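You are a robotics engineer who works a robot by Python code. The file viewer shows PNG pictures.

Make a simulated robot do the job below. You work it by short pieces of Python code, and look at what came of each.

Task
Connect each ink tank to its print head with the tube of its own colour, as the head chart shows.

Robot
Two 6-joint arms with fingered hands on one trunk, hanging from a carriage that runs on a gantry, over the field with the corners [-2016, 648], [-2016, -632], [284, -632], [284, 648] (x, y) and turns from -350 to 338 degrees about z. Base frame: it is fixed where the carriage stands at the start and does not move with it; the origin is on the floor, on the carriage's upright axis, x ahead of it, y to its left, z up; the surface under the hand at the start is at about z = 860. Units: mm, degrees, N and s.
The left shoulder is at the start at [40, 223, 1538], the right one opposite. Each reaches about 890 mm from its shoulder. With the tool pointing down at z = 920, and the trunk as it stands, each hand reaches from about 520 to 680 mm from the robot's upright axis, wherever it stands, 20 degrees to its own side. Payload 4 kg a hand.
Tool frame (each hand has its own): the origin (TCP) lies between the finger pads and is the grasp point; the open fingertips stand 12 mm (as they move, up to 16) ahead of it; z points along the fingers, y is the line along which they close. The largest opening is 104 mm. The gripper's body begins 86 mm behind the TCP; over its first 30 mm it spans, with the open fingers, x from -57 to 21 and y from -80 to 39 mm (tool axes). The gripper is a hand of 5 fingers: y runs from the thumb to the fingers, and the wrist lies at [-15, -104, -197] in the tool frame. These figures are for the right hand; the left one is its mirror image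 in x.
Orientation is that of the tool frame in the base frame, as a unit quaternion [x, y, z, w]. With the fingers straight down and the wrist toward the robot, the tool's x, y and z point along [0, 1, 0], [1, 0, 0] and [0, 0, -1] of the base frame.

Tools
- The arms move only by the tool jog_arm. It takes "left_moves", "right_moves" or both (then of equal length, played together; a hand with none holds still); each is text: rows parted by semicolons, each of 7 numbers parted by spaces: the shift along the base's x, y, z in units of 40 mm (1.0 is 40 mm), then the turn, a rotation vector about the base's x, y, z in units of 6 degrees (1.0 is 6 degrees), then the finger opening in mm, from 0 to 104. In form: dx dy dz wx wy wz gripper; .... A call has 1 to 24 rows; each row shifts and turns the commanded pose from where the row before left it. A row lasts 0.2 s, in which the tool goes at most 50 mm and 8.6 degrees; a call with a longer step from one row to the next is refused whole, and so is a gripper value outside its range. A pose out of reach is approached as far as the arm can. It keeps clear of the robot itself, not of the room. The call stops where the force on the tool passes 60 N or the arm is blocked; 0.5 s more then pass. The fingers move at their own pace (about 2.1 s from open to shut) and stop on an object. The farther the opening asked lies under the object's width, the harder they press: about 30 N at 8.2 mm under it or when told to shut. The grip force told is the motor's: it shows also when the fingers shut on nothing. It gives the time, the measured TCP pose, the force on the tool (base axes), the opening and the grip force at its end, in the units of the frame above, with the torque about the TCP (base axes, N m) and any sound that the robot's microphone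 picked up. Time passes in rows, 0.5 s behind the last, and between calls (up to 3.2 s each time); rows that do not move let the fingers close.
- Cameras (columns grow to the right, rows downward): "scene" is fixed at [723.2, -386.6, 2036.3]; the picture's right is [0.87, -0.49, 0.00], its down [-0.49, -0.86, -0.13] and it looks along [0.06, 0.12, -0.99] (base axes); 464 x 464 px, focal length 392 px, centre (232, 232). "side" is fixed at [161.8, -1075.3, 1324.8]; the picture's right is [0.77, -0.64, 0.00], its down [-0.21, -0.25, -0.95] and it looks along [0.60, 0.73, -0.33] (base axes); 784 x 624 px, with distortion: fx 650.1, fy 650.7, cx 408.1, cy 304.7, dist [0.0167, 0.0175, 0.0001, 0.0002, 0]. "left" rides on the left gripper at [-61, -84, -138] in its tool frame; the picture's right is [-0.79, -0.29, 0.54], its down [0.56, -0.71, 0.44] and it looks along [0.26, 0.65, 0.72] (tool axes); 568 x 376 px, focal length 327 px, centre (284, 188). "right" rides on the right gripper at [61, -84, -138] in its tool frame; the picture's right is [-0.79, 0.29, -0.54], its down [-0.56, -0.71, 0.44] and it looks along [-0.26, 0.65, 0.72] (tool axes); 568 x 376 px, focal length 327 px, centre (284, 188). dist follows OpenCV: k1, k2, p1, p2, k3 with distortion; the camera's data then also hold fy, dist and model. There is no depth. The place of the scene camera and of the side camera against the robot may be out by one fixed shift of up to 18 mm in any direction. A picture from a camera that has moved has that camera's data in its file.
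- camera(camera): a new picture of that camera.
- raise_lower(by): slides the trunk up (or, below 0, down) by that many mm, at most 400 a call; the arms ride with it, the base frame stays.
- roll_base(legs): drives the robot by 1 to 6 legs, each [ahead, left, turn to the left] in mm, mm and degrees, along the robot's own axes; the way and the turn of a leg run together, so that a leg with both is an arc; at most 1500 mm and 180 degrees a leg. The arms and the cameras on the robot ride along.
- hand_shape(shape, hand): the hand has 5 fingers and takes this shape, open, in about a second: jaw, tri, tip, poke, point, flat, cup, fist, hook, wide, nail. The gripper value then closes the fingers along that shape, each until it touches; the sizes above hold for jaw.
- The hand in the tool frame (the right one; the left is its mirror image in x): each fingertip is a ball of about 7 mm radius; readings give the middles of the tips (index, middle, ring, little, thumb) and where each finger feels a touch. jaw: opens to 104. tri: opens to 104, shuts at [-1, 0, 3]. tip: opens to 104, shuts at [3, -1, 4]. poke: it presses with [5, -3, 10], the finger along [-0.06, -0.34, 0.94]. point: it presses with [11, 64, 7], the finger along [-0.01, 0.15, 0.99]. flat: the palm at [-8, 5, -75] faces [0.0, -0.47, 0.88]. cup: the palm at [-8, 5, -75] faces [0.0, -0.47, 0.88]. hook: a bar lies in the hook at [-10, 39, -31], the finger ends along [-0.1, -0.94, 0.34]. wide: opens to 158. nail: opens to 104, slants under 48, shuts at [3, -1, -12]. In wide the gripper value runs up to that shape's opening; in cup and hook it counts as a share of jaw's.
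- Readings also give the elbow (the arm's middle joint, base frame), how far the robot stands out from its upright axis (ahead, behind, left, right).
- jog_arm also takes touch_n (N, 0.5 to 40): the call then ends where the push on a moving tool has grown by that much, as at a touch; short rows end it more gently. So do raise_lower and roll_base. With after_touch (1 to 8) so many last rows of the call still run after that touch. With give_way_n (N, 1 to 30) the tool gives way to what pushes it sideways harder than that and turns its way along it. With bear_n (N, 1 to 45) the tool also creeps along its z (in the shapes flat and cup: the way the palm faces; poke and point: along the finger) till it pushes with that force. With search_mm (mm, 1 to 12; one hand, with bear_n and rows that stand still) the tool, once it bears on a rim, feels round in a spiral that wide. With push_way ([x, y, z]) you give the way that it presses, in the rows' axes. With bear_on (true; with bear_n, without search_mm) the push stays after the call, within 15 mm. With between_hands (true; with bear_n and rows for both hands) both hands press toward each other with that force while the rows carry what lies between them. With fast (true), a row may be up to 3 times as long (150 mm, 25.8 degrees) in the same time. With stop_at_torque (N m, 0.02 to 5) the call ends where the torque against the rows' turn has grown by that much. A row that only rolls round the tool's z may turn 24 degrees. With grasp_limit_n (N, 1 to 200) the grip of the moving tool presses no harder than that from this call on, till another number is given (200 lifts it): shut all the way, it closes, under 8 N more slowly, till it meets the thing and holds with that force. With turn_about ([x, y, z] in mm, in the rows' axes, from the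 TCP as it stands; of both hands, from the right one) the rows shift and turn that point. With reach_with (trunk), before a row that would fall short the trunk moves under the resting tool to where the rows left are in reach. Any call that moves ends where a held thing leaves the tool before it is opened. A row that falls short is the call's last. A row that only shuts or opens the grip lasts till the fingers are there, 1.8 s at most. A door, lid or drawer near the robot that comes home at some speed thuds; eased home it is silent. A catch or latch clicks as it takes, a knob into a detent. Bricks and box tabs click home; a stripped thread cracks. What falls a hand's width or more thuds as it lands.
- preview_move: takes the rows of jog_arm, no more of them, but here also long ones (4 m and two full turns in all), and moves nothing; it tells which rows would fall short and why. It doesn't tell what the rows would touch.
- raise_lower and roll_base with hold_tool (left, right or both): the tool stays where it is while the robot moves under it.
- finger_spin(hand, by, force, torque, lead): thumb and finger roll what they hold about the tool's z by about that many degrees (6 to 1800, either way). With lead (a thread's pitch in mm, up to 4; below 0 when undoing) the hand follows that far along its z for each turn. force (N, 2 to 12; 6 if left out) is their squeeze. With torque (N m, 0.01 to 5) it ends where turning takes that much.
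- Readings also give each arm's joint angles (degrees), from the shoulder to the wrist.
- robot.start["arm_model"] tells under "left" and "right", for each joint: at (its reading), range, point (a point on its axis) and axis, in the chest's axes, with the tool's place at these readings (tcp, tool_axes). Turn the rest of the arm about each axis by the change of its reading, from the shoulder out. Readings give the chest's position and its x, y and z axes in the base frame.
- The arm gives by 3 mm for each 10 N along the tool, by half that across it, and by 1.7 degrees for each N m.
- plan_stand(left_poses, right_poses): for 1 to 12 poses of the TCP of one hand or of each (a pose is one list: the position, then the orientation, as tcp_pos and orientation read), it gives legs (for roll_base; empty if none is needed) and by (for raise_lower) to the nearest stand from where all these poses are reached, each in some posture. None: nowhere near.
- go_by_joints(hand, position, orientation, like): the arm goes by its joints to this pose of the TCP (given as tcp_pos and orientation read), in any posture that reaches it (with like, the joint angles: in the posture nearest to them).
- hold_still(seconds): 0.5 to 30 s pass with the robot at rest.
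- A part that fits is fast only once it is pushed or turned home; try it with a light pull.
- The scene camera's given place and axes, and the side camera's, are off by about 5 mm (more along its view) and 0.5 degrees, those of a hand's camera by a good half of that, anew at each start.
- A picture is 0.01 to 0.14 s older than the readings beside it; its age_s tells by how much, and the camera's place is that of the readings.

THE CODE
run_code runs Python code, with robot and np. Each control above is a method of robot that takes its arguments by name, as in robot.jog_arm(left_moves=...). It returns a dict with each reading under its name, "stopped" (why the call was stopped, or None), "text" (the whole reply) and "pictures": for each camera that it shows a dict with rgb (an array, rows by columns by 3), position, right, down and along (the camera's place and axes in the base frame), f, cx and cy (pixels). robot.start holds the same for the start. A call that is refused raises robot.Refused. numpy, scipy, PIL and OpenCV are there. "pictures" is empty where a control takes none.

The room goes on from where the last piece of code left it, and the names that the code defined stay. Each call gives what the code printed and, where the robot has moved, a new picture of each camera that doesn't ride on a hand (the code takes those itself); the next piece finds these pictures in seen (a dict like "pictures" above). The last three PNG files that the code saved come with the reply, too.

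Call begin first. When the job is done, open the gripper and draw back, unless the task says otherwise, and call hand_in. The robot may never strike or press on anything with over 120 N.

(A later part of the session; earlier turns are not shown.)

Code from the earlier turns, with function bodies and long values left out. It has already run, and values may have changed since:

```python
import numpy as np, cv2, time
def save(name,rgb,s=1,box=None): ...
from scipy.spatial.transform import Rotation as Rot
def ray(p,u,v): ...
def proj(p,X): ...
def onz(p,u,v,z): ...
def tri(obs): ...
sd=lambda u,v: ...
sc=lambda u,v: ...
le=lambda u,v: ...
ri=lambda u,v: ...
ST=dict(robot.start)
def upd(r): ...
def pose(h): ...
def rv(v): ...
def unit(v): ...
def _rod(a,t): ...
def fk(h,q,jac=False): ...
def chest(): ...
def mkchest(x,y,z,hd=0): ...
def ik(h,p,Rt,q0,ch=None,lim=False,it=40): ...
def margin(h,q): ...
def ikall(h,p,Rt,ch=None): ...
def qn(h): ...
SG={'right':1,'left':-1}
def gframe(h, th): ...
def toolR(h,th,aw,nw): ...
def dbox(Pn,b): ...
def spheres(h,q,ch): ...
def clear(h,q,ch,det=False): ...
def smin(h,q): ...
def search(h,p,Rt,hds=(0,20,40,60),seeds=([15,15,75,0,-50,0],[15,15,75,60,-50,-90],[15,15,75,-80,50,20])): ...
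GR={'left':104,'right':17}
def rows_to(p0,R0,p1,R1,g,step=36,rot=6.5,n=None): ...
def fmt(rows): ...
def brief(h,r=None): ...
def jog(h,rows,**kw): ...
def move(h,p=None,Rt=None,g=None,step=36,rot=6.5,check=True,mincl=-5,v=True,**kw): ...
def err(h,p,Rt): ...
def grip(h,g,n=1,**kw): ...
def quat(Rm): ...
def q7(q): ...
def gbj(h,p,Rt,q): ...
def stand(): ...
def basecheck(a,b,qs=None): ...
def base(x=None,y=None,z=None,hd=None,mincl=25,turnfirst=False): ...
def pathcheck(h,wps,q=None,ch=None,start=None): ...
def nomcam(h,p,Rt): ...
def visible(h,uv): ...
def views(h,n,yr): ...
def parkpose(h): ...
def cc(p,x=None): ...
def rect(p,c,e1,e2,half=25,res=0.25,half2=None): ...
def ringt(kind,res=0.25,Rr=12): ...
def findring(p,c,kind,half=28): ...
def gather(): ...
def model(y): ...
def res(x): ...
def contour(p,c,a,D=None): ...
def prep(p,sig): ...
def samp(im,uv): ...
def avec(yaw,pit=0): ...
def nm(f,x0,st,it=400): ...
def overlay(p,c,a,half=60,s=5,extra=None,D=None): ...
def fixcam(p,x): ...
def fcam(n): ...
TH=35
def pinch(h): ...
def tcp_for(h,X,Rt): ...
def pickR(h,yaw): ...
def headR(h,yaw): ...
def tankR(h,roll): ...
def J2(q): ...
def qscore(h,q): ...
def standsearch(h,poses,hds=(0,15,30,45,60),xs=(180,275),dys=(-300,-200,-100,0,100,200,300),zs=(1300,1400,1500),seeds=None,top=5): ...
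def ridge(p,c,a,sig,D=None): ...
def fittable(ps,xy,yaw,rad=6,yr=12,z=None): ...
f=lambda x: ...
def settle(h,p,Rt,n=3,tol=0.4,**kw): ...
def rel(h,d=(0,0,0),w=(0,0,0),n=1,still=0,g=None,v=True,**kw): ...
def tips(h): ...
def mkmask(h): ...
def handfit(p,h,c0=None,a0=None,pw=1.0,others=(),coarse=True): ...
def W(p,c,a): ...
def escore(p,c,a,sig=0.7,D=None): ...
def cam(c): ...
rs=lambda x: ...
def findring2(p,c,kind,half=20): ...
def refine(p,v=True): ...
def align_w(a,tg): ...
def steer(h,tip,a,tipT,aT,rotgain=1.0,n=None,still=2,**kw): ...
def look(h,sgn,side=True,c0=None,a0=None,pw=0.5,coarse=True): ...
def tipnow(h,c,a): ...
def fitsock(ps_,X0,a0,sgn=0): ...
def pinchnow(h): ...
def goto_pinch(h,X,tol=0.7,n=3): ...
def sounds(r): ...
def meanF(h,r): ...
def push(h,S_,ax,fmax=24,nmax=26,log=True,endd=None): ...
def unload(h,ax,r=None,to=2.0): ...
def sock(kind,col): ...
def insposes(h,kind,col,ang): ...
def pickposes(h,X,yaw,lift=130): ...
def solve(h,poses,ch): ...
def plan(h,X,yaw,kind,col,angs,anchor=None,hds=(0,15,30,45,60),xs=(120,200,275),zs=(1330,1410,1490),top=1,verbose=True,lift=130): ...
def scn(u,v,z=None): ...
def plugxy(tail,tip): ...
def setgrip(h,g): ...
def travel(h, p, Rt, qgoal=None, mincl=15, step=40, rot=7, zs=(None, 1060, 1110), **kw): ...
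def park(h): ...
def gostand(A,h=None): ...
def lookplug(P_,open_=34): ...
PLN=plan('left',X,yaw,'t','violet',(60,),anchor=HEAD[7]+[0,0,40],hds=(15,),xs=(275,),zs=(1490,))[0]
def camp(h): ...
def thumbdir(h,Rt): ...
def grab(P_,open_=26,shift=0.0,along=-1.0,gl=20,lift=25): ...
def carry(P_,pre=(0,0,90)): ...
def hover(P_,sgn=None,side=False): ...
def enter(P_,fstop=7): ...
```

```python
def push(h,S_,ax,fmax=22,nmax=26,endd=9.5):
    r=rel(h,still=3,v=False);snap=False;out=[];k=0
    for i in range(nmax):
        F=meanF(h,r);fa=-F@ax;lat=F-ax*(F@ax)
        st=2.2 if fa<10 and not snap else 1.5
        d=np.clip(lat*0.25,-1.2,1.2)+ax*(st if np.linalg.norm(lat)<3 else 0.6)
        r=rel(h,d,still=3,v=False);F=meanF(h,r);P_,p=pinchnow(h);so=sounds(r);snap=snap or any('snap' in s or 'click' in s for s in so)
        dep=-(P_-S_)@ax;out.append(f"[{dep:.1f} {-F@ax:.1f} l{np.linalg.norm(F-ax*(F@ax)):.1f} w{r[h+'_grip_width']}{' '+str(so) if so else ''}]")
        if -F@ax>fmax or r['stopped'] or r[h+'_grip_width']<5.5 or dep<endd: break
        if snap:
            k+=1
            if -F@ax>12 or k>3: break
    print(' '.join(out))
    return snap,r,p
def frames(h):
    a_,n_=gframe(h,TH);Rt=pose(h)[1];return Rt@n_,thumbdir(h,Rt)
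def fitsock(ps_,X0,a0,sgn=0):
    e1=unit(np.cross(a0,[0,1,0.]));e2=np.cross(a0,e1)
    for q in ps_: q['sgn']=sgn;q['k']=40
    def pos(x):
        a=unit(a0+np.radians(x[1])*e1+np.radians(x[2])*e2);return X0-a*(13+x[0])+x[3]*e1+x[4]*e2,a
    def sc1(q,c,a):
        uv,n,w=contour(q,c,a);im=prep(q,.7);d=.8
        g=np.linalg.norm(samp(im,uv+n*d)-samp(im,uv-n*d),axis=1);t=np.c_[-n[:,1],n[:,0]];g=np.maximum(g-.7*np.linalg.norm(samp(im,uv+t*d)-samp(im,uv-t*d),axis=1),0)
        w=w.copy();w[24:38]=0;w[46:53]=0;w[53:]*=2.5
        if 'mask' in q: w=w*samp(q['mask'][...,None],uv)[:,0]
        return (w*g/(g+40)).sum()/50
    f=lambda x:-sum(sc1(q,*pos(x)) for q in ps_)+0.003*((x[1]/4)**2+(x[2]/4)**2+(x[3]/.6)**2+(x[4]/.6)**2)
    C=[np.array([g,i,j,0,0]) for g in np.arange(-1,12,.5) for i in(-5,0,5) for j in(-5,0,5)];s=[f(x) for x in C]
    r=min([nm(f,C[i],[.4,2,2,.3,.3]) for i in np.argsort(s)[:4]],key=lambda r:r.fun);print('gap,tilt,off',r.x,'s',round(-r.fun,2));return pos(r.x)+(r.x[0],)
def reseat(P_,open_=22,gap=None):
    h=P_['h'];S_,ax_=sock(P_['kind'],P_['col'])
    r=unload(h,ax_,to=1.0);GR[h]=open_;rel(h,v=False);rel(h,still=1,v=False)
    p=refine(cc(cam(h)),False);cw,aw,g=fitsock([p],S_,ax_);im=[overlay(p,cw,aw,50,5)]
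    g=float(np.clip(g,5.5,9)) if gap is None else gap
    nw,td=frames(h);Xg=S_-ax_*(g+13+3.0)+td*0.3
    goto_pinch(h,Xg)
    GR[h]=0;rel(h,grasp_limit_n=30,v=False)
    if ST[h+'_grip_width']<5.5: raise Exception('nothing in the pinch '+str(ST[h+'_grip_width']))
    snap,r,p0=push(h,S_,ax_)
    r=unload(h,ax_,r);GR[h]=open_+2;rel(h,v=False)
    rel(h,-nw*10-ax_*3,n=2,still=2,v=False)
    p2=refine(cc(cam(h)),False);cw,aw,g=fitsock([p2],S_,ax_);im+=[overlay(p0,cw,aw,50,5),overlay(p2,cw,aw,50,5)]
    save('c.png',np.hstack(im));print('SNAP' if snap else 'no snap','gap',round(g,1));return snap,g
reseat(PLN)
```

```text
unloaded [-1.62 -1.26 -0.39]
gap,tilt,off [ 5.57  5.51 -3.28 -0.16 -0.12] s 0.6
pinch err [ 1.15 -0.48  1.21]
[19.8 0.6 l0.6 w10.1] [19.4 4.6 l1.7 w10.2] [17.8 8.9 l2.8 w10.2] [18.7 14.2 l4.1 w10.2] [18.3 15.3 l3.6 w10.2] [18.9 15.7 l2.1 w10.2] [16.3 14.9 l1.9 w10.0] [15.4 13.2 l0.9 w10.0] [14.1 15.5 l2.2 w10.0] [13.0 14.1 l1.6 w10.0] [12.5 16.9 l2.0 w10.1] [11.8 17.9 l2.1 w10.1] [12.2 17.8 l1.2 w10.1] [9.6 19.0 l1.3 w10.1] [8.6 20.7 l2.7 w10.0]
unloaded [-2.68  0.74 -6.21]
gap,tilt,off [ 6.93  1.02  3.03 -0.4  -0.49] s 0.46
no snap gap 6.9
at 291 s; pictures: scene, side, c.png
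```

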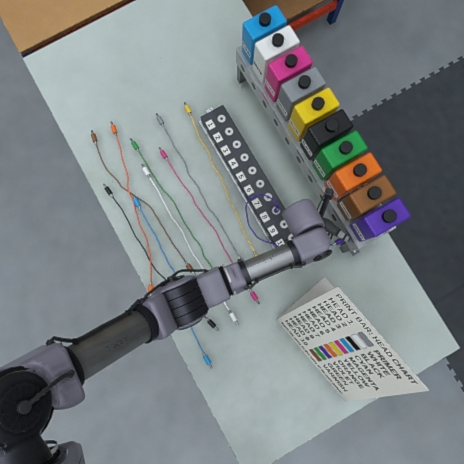

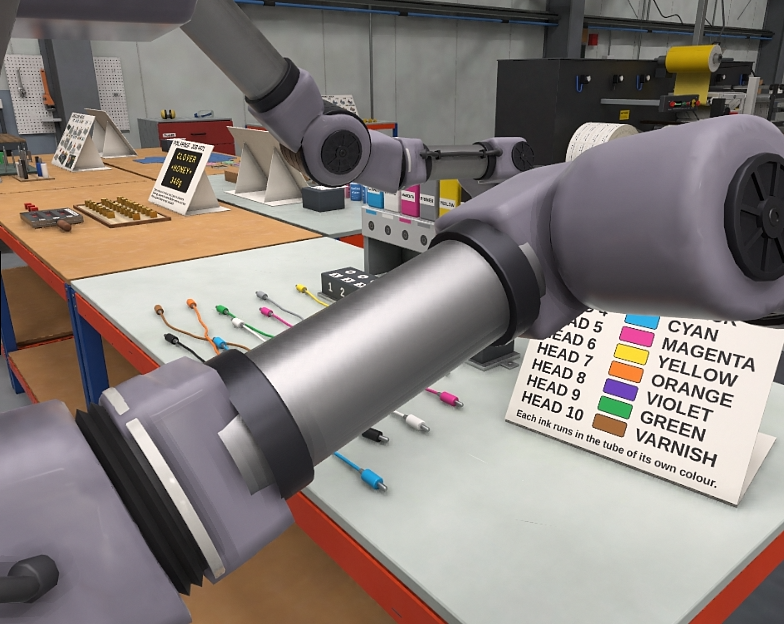

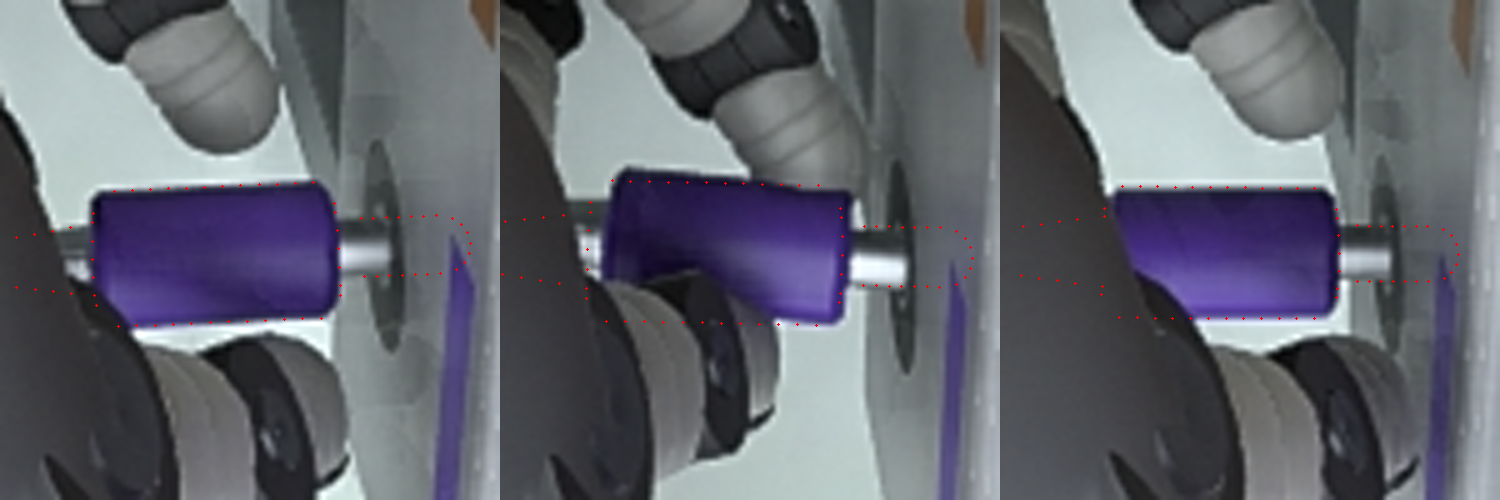

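```python
def seatR(h,ax_,th,skew,nw=None):
    if nw is None:
        td=frames(h)[1];nw=np.cross(ax_,td*(-SG[h]))
    nw=unit(nw-ax_*(nw@ax_));Rt=toolR(h,th,ax_,nw)
    a_,n_=gframe(h,th);td=Rt@np.cross(n_,a_)*(-SG[h])
    return rv(np.cross(td,ax_)*skew)@Rt,nw,td
def turnto(h,Rt,X,step=4):
    P0,p=pinchnow(h);w=np.degrees(Rot.from_matrix(Rt@p['tR'].T).as_rotvec());d=tcp_for(h,X,Rt)-p['tp']
    pc=pathcheck(h,[(pose(h)[0]+d,rv(w)@pose(h)[1])]);print(pc)
    if not pc['ok'] or pc['cl']<-12: raise Exception('turn path')
    rel(h,d,w,n=max(2,int(np.ceil(max(np.linalg.norm(w)/step,np.linalg.norm(d)/8)))),still=2,v=False)
def push(h,S_,ax,fmax=24,nmax=26,endd=10.5):
    r=rel(h,still=3,v=False);snap=False;out=[];k=0
    for i in range(nmax):
        F=meanF(h,r);fa=-F@ax;lat=F-ax*(F@ax)
        st=2.2 if fa<10 and not snap else 1.5
        d=np.clip(lat*0.22,-1.0,1.0)+ax*(st if np.linalg.norm(lat)<3 else 0.6)
        r=rel(h,d,still=3,v=False);F=meanF(h,r);P_,p=pinchnow(h);so=sounds(r);snap=snap or any('snap' in s or 'click' in s for s in so)
        M=np.array(r[h+'_torque'])+np.cross(p['tp']-S_,F)/1000;ft=np.array(r[h+'_fingertips']);sk=(p['tR']@(ft[0]-ft[4]))@ax
        dep=-(P_-S_)@ax;out.append(f"[{dep:.1f} {-F@ax:.1f} l{np.linalg.norm(F-ax*(F@ax)):.1f} w{r[h+'_grip_width']} M{np.linalg.norm(M-ax*(M@ax)):.2f} s{sk:.1f}{' '+str(so) if so else ''}]")
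        if -F@ax>fmax or r['stopped'] or r[h+'_grip_width']<5.0 or dep<endd: break
        if snap:
            k+=1
            if -F@ax>12 or k>3: break
    print(' '.join(out))
    return snap,r,p
def seat(P_,g,th=60,skew=6,open_=24,back=4.0,deep=0.0):
    h=P_['h'];S_,ax_=sock(P_['kind'],P_['col'])
    Rt,nw,td=seatR(h,ax_,th,skew);Xg=S_-ax_*(g+13+back)+td*0.3+nw*deep
    turnto(h,Rt,Xg);goto_pinch(h,Xg)
    GR[h]=0;r=rel(h,grasp_limit_n=30,v=False);print('closed',r[h+'_grip_width'],r[h+'_force'])
    if ST[h+'_grip_width']<5.0: raise Exception('nothing in the pinch '+str(ST[h+'_grip_width']))
    pa=pinchnow(h)[1]
    snap,r,p0=push(h,S_,ax_)
    r=unload(h,ax_,r);GR[h]=open_;rel(h,v=False)
    rel(h,-nw*6-ax_*14,n=2,still=2,v=False)
    p2=refine(cc(cam(h)),False);cw,aw,g=fitsock([p2],S_,ax_);im=[overlay(q,cw,aw,50,5) for q in(pa,p0,p2)]
    save('c.png',np.hstack(im));print('SNAP' if snap else 'no snap','gap',round(g,1));return snap,g
rel('left',[-12,0,0],n=2,v=False)
seat(PLN,6.9)
```

```text
{'ok': True, 'm': 9, 'cl': 32, 'sm': 87, 'j2': 4, 'q': array([ 27.,   4.,  61.,   3., -57., 163.])}
pinch err [-1.03  0.21 -0.14]
closed 6.6 [3.3, 2.7, -0.2]
[22.8 0.3 l2.0 w6.1 M0.14 s1.1] [22.4 2.7 l2.6 w6.3 M0.12 s1.9] [21.6 5.3 l2.1 w6.3 M0.19 s2.5] [20.3 7.5 l3.4 w6.5 M0.15 s2.5] [20.1 7.7 l2.0 w6.5 M0.18 s2.5] [19.2 10.0 l3.3 w6.9 M0.18 s3.2] [19.1 9.7 l3.0 w6.9 M0.20 s3.2] [18.6 10.5 l2.0 w7.0 M0.20 s4.5] [17.8 13.4 l2.9 w7.0 M0.15 s4.7] [16.6 15.0 l3.3 w7.0 M0.20 s6.4] [16.2 15.8 l3.0 w7.0 M0.27 s6.4] [16.1 15.1 l2.8 w7.0 M0.21 s6.4] [15.8 15.5 l2.4 w5.6 M0.22 s7.6] [14.9 16.8 l1.9 w5.8 M0.20 s9.5] [14.2 18.1 l2.4 w5.7 M0.27 s9.5] [13.1 20.1 l3.2 w5.1 M0.30 s9.1] [12.7 20.5 l2.4 w5.2 M0.24 s9.1] [11.2 21.4 l2.6 w4.5 M0.33 s10.9]
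unloaded [-3.95  2.28 -2.77]
gap,tilt,off [ 5.84  6.3   0.43 -0.17 -0.38] s 0.37
no snap gap 5.8
at 320 s; pictures: scene, side, c.png
```

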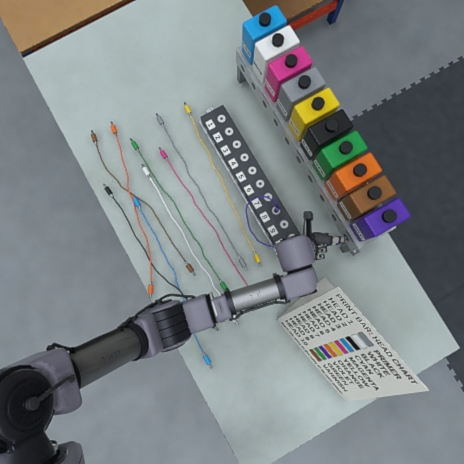

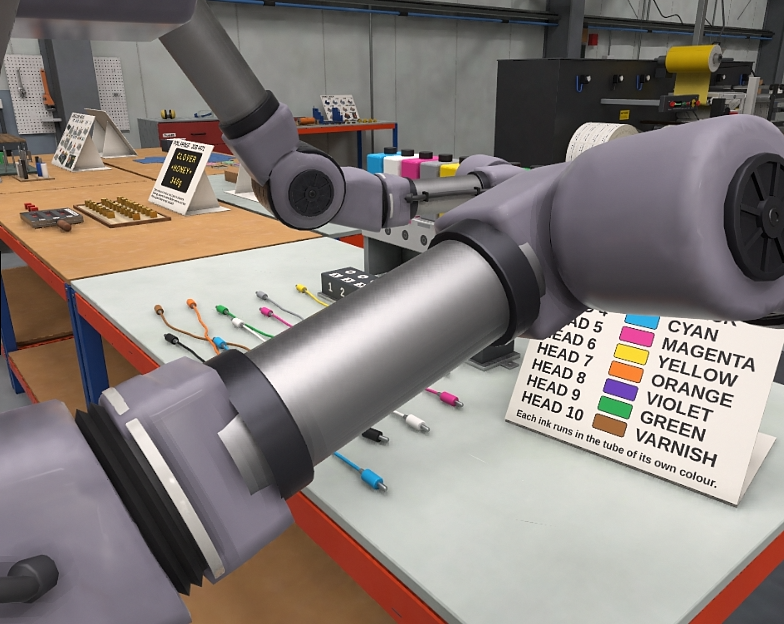

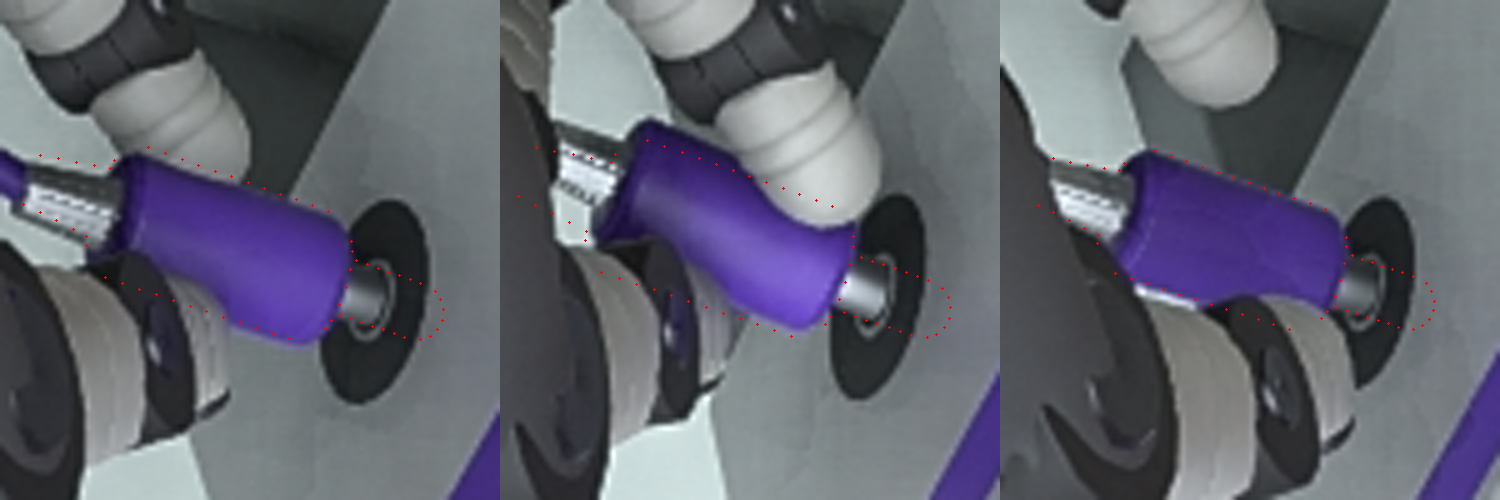

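```python
def push(h,S_,ax,fmax=22,nmax=30,endd=10.5):
    r=rel(h,still=3,v=False);snap=False;out=[];k=0;nw,td=frames(h);td=unit(td-ax*(td@ax));nw=np.cross(ax,td)*np.sign(np.cross(ax,td)@nw)
    def state(r):
        F=meanF(h,r);P_,p=pinchnow(h);M=np.array(r[h+'_torque'])+np.cross(p['tp']-(S_+ax*3),F)/1000
        return F,P_,p,-np.cross(M,ax)
    F,P_,p,u=state(r)
    for i in range(nmax):
        fa=-F@ax;m=np.linalg.norm(u)
        d=u*9*max(0,1-0.025/max(m,1e-6));d*=min(1,1.2/max(np.linalg.norm(d),1e-6))
        st=(2.2 if fa<7 and not snap else 1.5) if m<0.11 else 0.3
        r=rel(h,d+ax*st,still=3,v=False);F,P_,p,u=state(r);so=sounds(r);snap=snap or any('snap' in s or 'click' in s for s in so)
        ft=np.array(r[h+'_fingertips']);sk=(p['tR']@(ft[0]-ft[4]))@ax;e=P_-S_
        dep=-e@ax;out.append(f"[{dep:.1f} {-F@ax:.1f}N e({e@td:.1f},{e@nw:.1f}) F({F@td:.1f},{F@nw:.1f}) u({u@td:.2f},{u@nw:.2f}) w{r[h+'_grip_width']} s{sk:.1f}{' '+str(so) if so else ''}]")
        if -F@ax>fmax or r['stopped'] or r[h+'_grip_width']<4.5 or dep<endd: break
        if snap:
            k+=1
            if -F@ax>11 or k>3: break
    print('\n'.join(out) if VERB else ' '.join(out[-4:]))
    return snap,r,p
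VERB=True
seat(PLN,6.0,th=52,skew=15,back=3,deep=1.0)
```

```text
{'ok': True, 'm': 12, 'cl': 31, 'sm': 86, 'j2': 5, 'q': array([ 35.,   6.,  54.,   9., -69., 159.])}
pinch err [-0.05  0.32 -0.54]
closed 7.9 [2.1, 0.1, -0.2]
[22.0 -2.5N e(-2.2,-0.4) F(-2.7,-3.3) u(0.12,-0.05) w4.9 s6.4]
[22.1 -2.8N e(-1.9,-0.5) F(-3.5,-3.2) u(0.12,-0.03) w4.9 s6.3]
[22.2 -2.9N e(-1.7,-0.5) F(-3.7,-2.6) u(0.10,-0.00) w4.8 s6.3]
[21.9 0.3N e(-1.4,-0.7) F(-4.6,-2.8) u(0.09,-0.05) w4.4 s6.7]
unloaded [-0.35  4.72 -2.59]
gap,tilt,off [ 5.66  1.82 -1.5   0.11  0.19] s 0.2
no snap gap 5.7
at 332 s; pictures: scene, side, c.png
```

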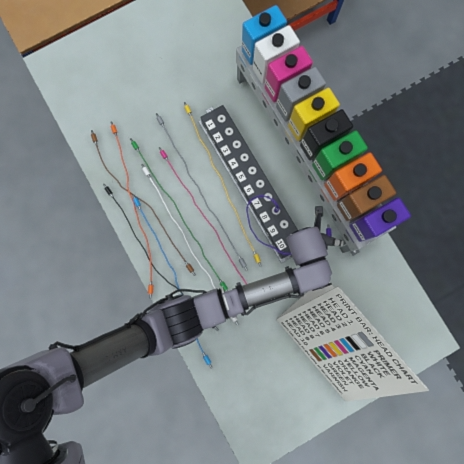

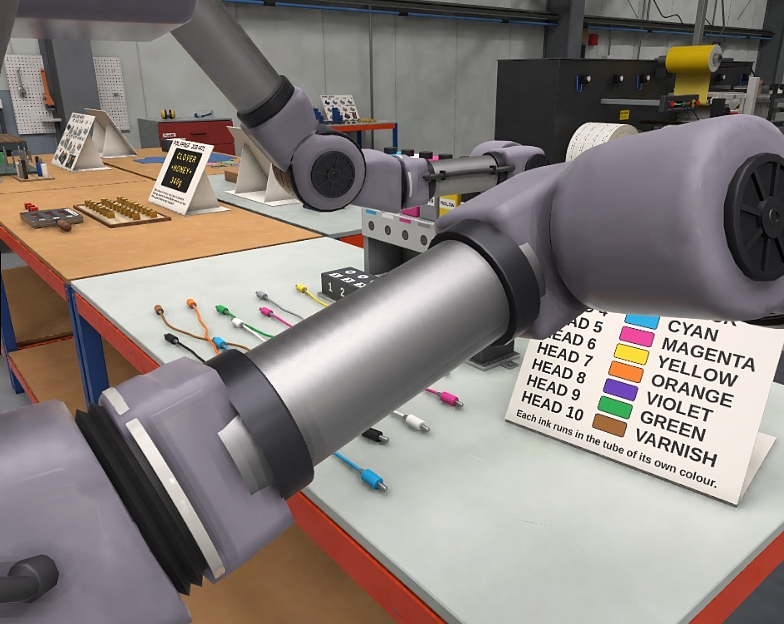

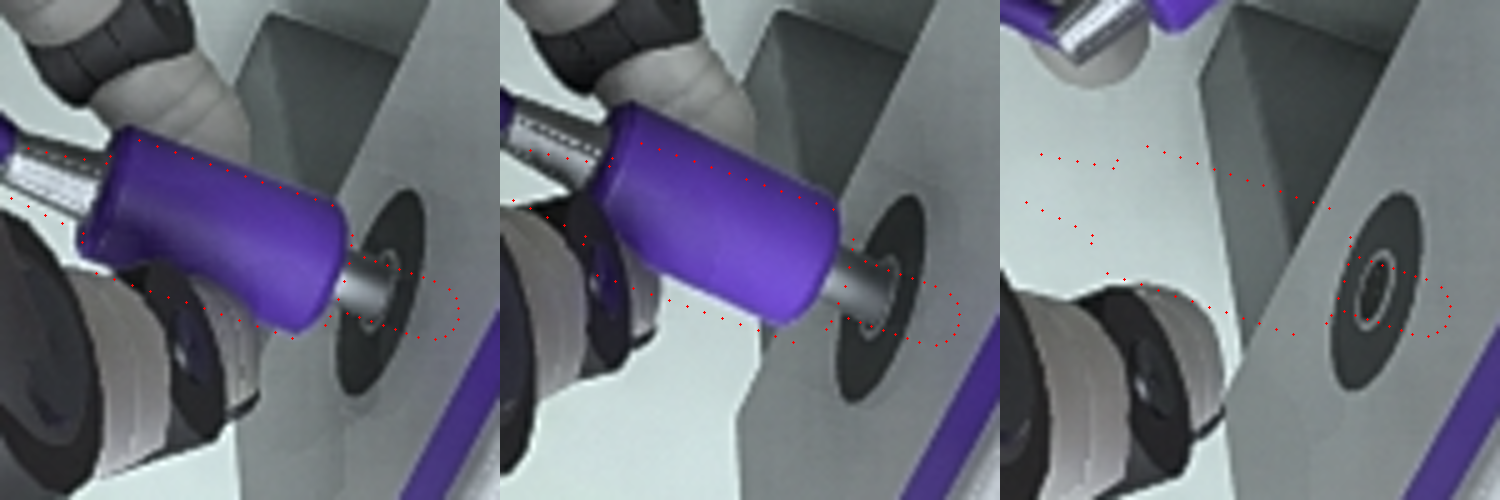

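```python
p=cam('left');save('a.png',p['rgb'],2.5);save('b.png',fcam('scene')['rgb'],8,(235,170,385,290))
print(ST['text'])
```

```text
clock: 332.0
left_tcp_pos: [1006.3, -439.0, 995.0]
left_orientation: [-0.418, 0.771, -0.404, 0.258]
left_force: [0.6, 0.1, -0.4]
left_mean force: [-0.09, -0.05, 0.02]
left_torque: [-0.01, -0.01, -0.02]
left_grip_width: 24.8
left_grip_force: 0.1
left_shape: tip
left_fingertips: [[-7.0, 19.6, 4.2], [10.1, -4.1, -47.3], [25.7, -7.1, -54.1], [42.0, -10.7, -61.8], [0.4, -19.9, 2.8]]
left_joint angles: [31.9, 6.0, 0.0, 59.5, 8.8, -71.4, 159.4]
left_elbow: [581.5, -407.0, 1216.3]
right_tcp_pos: [596.5, -991.1, 1159.8]
right_orientation: [0.673, 0.665, 0.105, 0.307]
right_force: [-0.4, -0.2, 0.9]
right_mean force: [-0.11, -0.16, -0.04]
right_torque: [0.0, 0.0, -0.02]
right_grip_width: 16.6
right_grip_force: 0.0
right_shape: tip
right_fingertips: [[7.1, 13.4, 3.8], [-10.6, -4.0, -47.0], [-25.6, -6.8, -54.6], [-42.5, -10.3, -62.7], [-0.2, -16.4, 3.2]]
right_joint angles: [-29.6, 16.5, 0.0, 137.6, 0.6, -34.8, -1.9]
right_elbow: [102.8, -880.5, 1183.7]
left joints allow a turn about the tool's z of: [100.0, -20.0]
trunk travel left (down, up): [-662.0, 138.0]
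robot x, y, heading: [280.0, -598.1, -14.8]
stands out: [691.0, 164.0, 425.0, 384.0]
chest position: [277.4, -594.5, 1489.0]
chest axes: [[0.9674, -0.2533, 0.0], [0.2533, 0.9674, 0.0], [0.0, 0.0, 1.0]]
at 332 s; pictures: a.png, b.png
```

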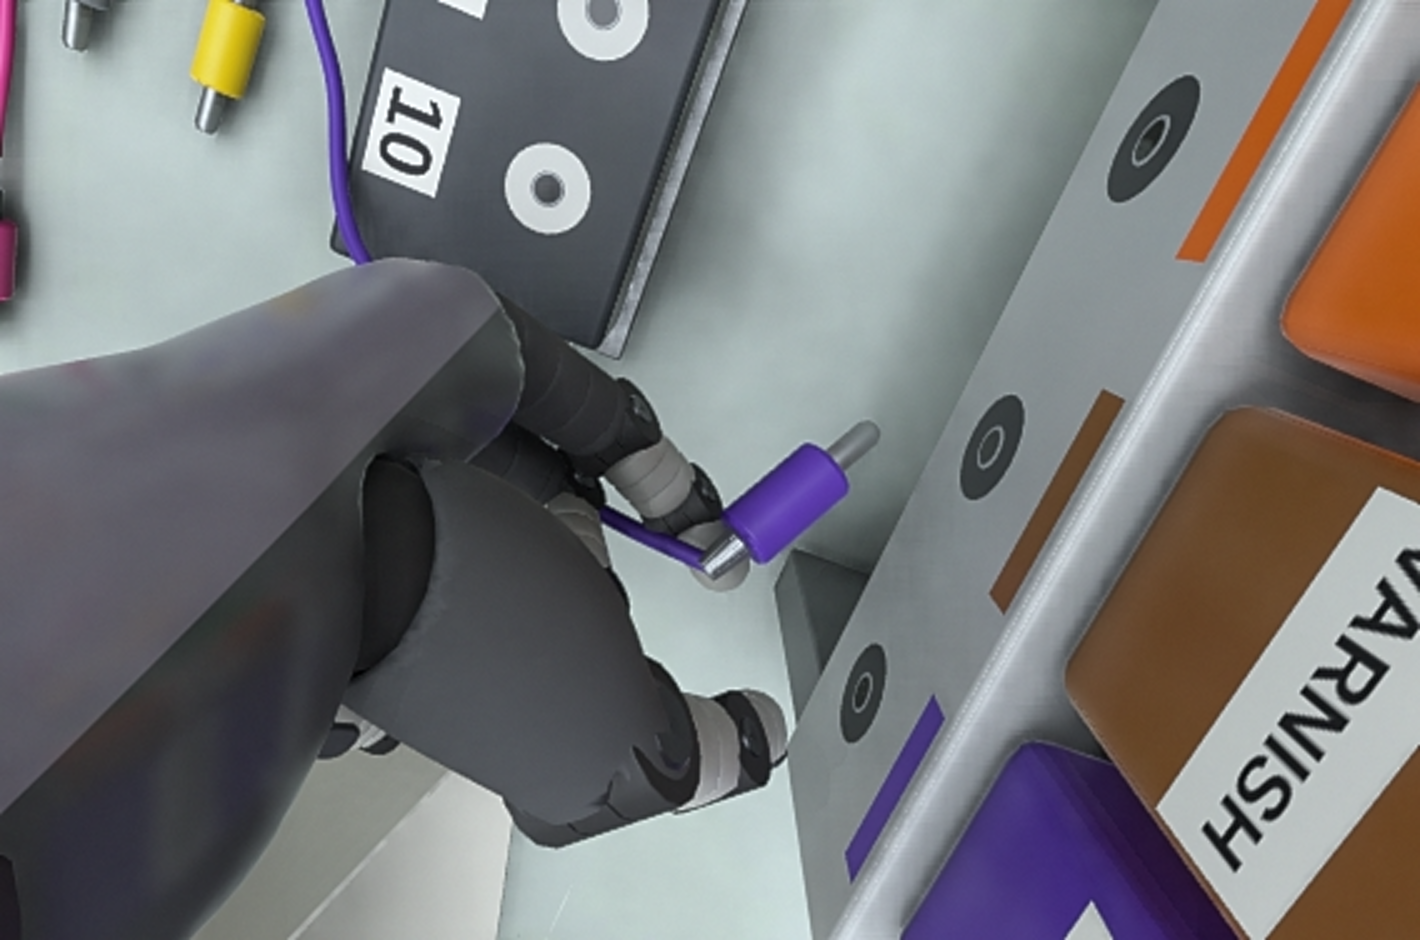

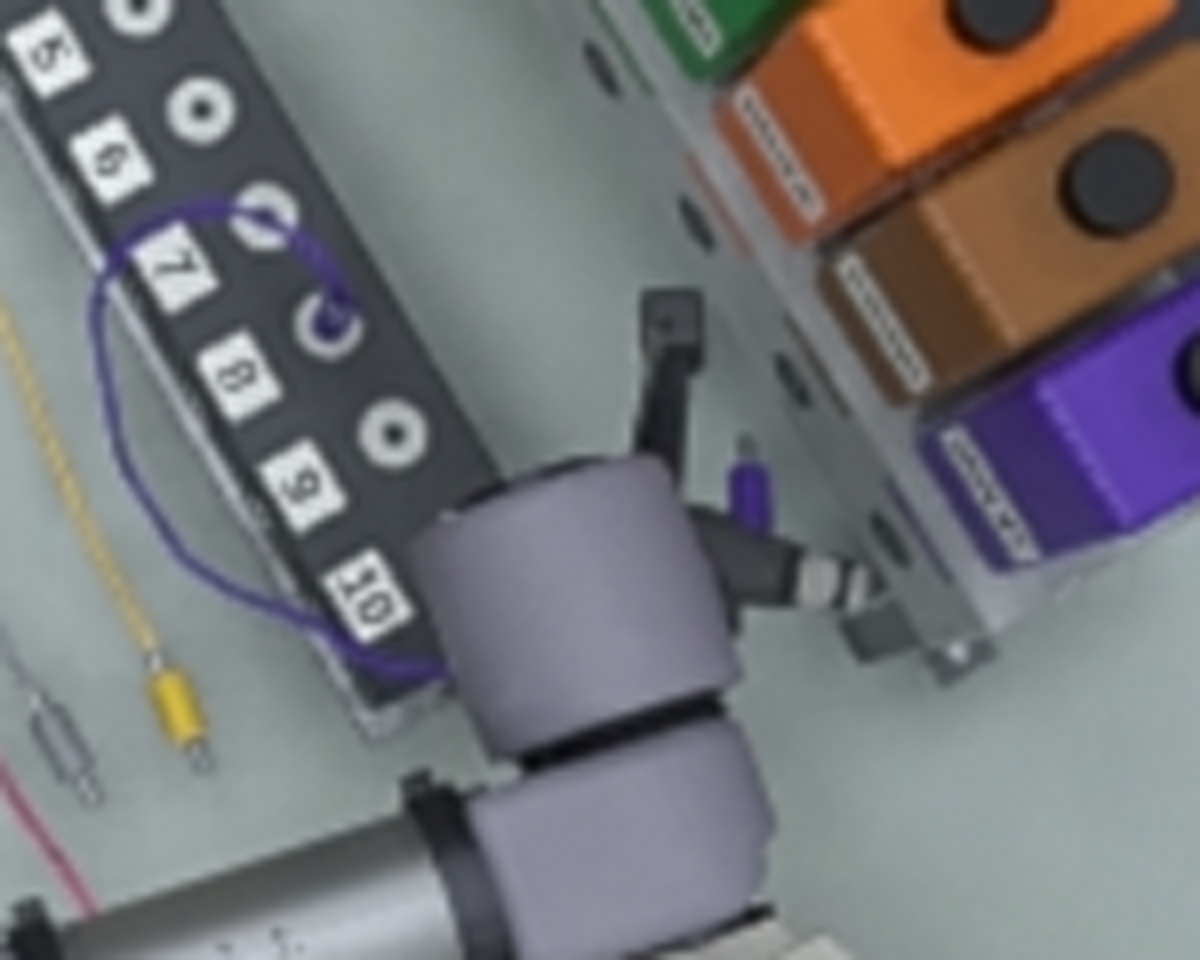

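```python
h='left';p0,Rt=pose(h)
for d in([-60,0,-20],[-130,0,-50],[-180,-10,-85],[-190,-15,-95]):
    q,ok=ik(h,p0+d,Rt,qn(h));print(d,q.round(),clear(h,q,chest(),True))
ims=[]
for d in([-50,0,-10],[-60,0,-25]):
    rel(h,d,n=16,still=2);ims.append(cam(h)['rgb'])
save('a.png',np.hstack(ims),1.4)
```

```text
[-60, 0, -20] [ 20.   5.  74.   8. -74. 161.] {'table': (97, 17), 'bar': (46, 17), 'rack': (99, 19), 'tanks': (108, 19), 'chart': (50, 16)}
[-130, 0, -50] [  8.   3.  85.   6. -73. 162.] {'table': (67, 17), 'bar': (42, 17), 'rack': (169, 19), 'tanks': (180, 19), 'chart': (66, 16)}
[-180, -10, -85] [  1.  -0.  88.   3. -68. 162.] {'table': (32, 17), 'bar': (73, 19), 'rack': (219, 19), 'tanks': (233, 18), 'chart': (75, 16)}
[-190, -15, -95] [ -1.  -1.  87.   2. -66. 162.] {'table': (22, 17), 'bar': (78, 19), 'rack': (229, 19), 'tanks': (243, 18), 'chart': (75, 16)}
left p [ 956.7 -437.9  985.4] F [-0.23, 0.04, -0.11] w 21.9 gf 0.1 q [ 22.   5.  74.   8. -75. 161.] | stop: None []
left p [ 895.9 -438.9  959.5] F [0.05, 0.11, -0.22] w 25.7 gf 0.1 q [ 11.   4.  84.   6. -75. 162.] | stop: None []
at 340 s; pictures: scene, side, a.png
```

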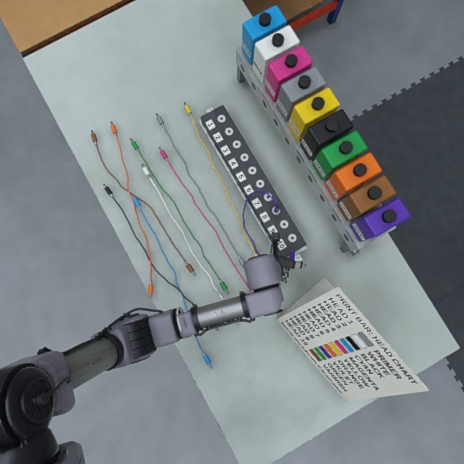

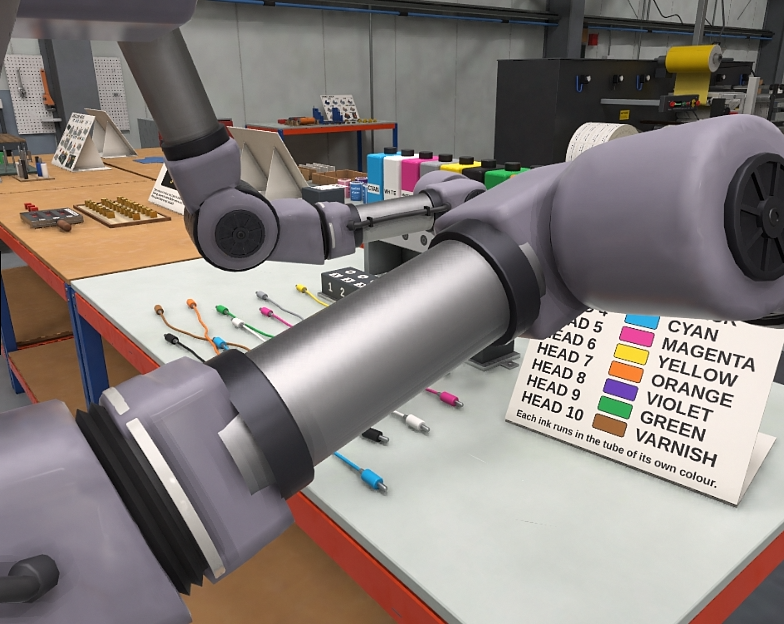

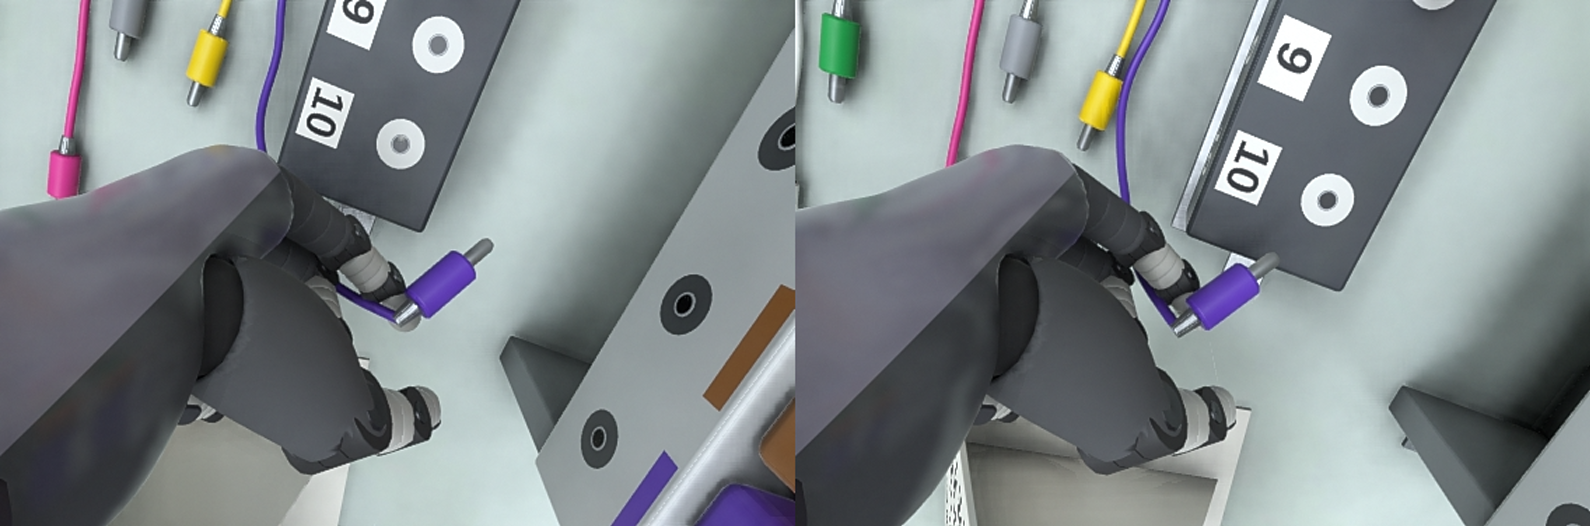

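```python
rel(h,[-55,-25,-30],n=14,still=1);rel(h,[-20,-5,-28],n=10,still=1)
ims=[cam(h)['rgb']]
P0,p=camp(h);Rt=pickR(h,0)
tg=tcp_for(h,[P0[0]-5,P0[1]+5,886],Rt);print(pathcheck(h,[(tg,Rt)]))
move(h,tg,Rt,rot=3,step=5);ims.append(cam(h)['rgb'])
save('a.png',np.hstack(ims),1.4)
```

```text
left p [ 841.4 -462.8  930.8] F [0.6, -0.1, 0.3] w 25.7 gf 0.1 q [  3.  -2.  88.   1. -72. 163.] | stop: None []
left p [ 822.5 -469.8  903.6] F [-0.2, -0.2, 0.0] w 25.7 gf 0.1 q [  1.  -3.  86.  -0. -67. 163.] | stop: None []
{'ok': True, 'm': 9, 'cl': 20, 'sm': 75, 'j2': -14, 'q': array([ 11., -14.,  52., -64., -71., 160.])}
left p [ 817.2 -465.   893. ] F [-0.1, 0.7, 0.3] w 25.7 gf 0.0 q [  7. -11.  71. -37. -70. 156.] | stop: None ["left hand out of reach, approached as far as the arm can: row 13 (row 13: the arm would meet the robot's body; short by 1.0 mm and 3.0 degrees)"]
at 348 s; pictures: scene, side, a.png
```

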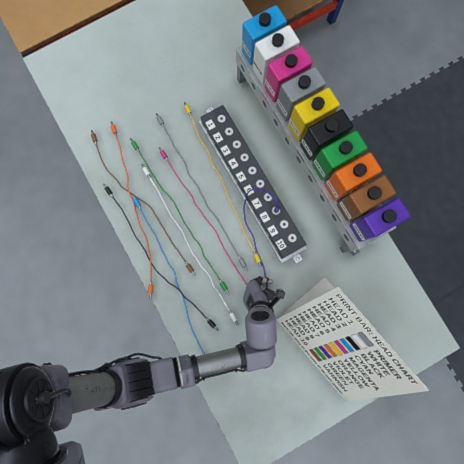

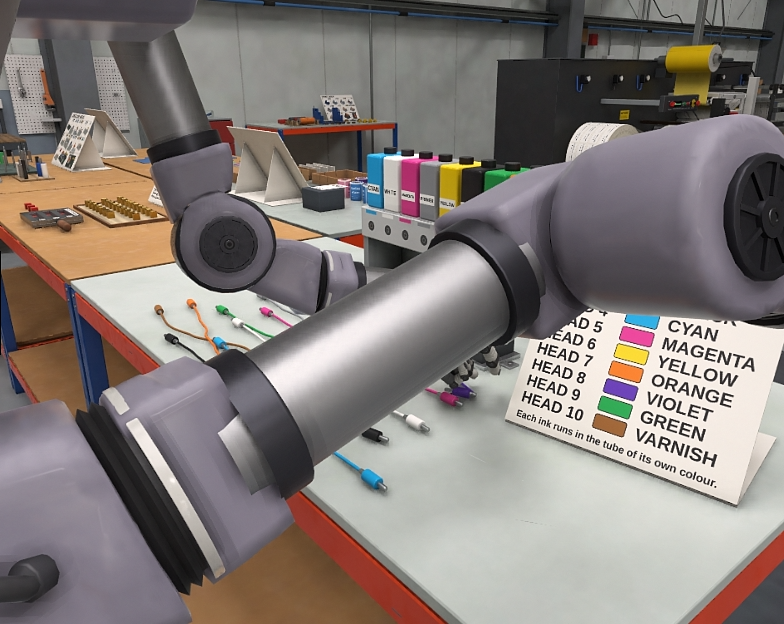

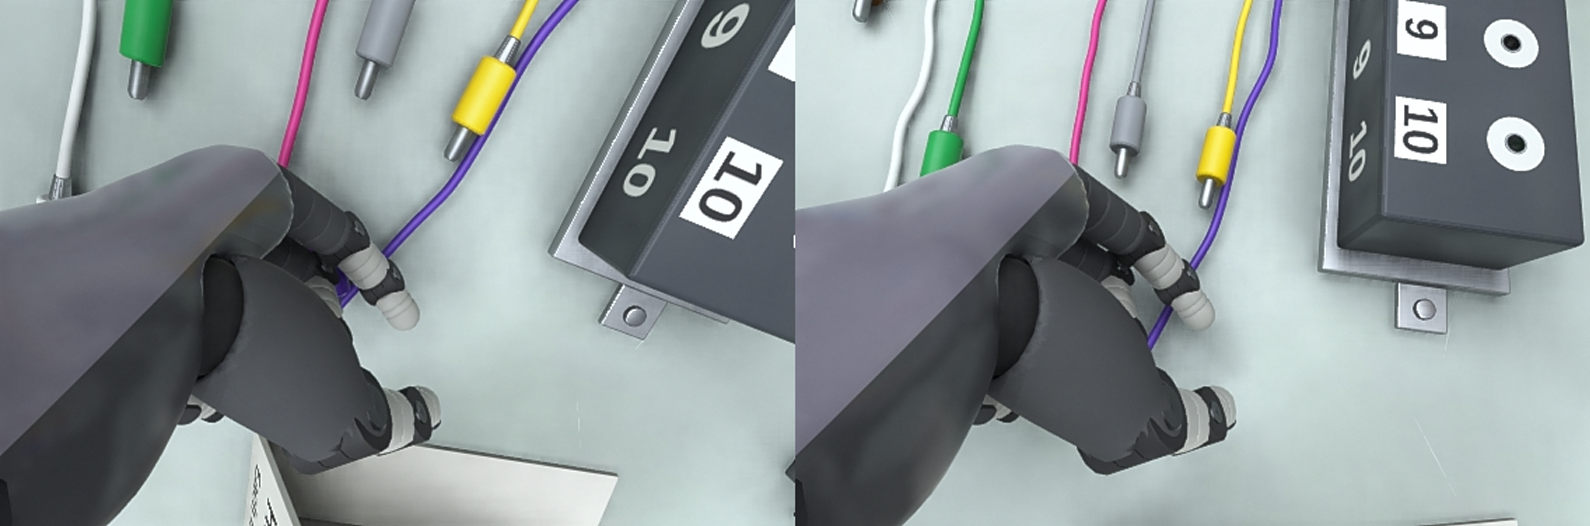

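```python
rel(h,[-20,30,70],n=5)
Rt=pickR(h,-90);travel(h,tcp_for(h,[790,-400,960],Rt),Rt)
p=cc(cam(h));save('a.png',p['rgb'],2.5)
```

```text
left p [ 796.6 -436.2  963.7] F [0.4, 1.2, -0.2] w 25.7 gf 0.0 q [  1. -11.  91. -34. -82. 146.] | stop: None []
Traceback (most recent call last):
  File "code46", line 3, in <module>
    Rt=pickR(h,-90);travel(h,tcp_for(h,[790,-400,960],Rt),Rt)
                    ~~~~~~^^^^^^^^^^^^^^^^^^^^^^^^^^^^^^^^^^^
  File "code36", line 21, in travel
    raise Exception('no travel path '+str(pathcheck(h,opts[0])))
Exception: no travel path {'ok': True, 'm': 12, 'cl': 76, 'sm': 78, 'j2': -11, 'q': array([-14.,  20., 103.,  26., -44.,  42.])}
at 349 s; pictures: scene, side
```

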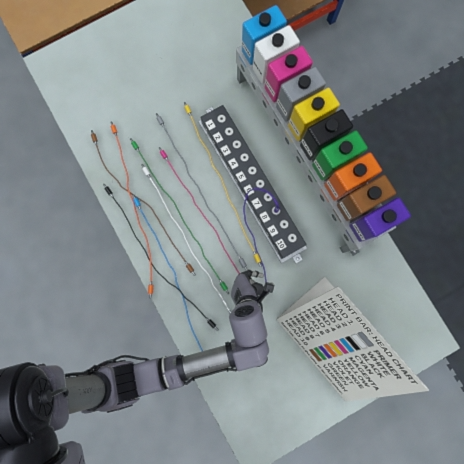

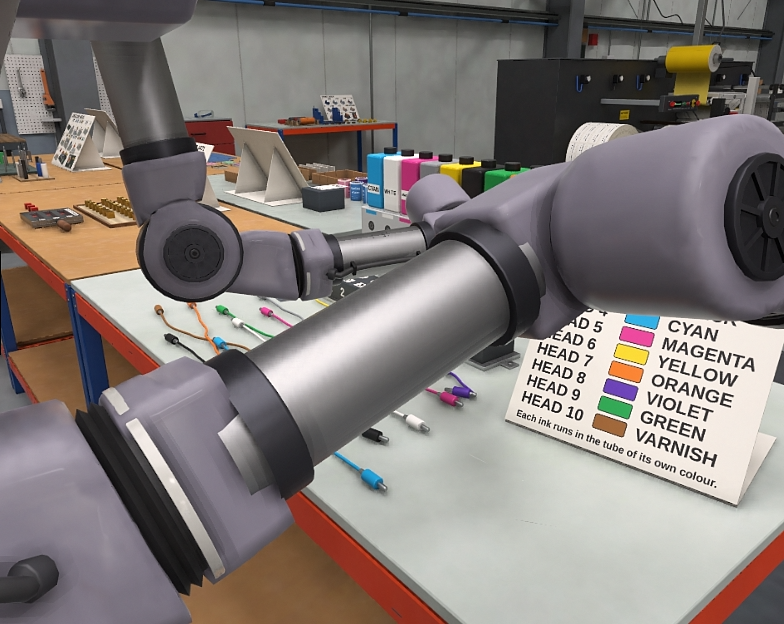

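```python
move(h,tcp_for(h,[790,-400,950],Rt),Rt)
p=cc(cam(h));save('a.png',p['rgb'],2.5)
```

```text
left p [ 791.5 -392.6  950.3] F [0.3, 0.1, 0.7] w 25.7 gf 0.1 q [-13.  19. 101.  27. -42.  41.] | stop: None []
at 353 s; pictures: scene, side, a.png
```

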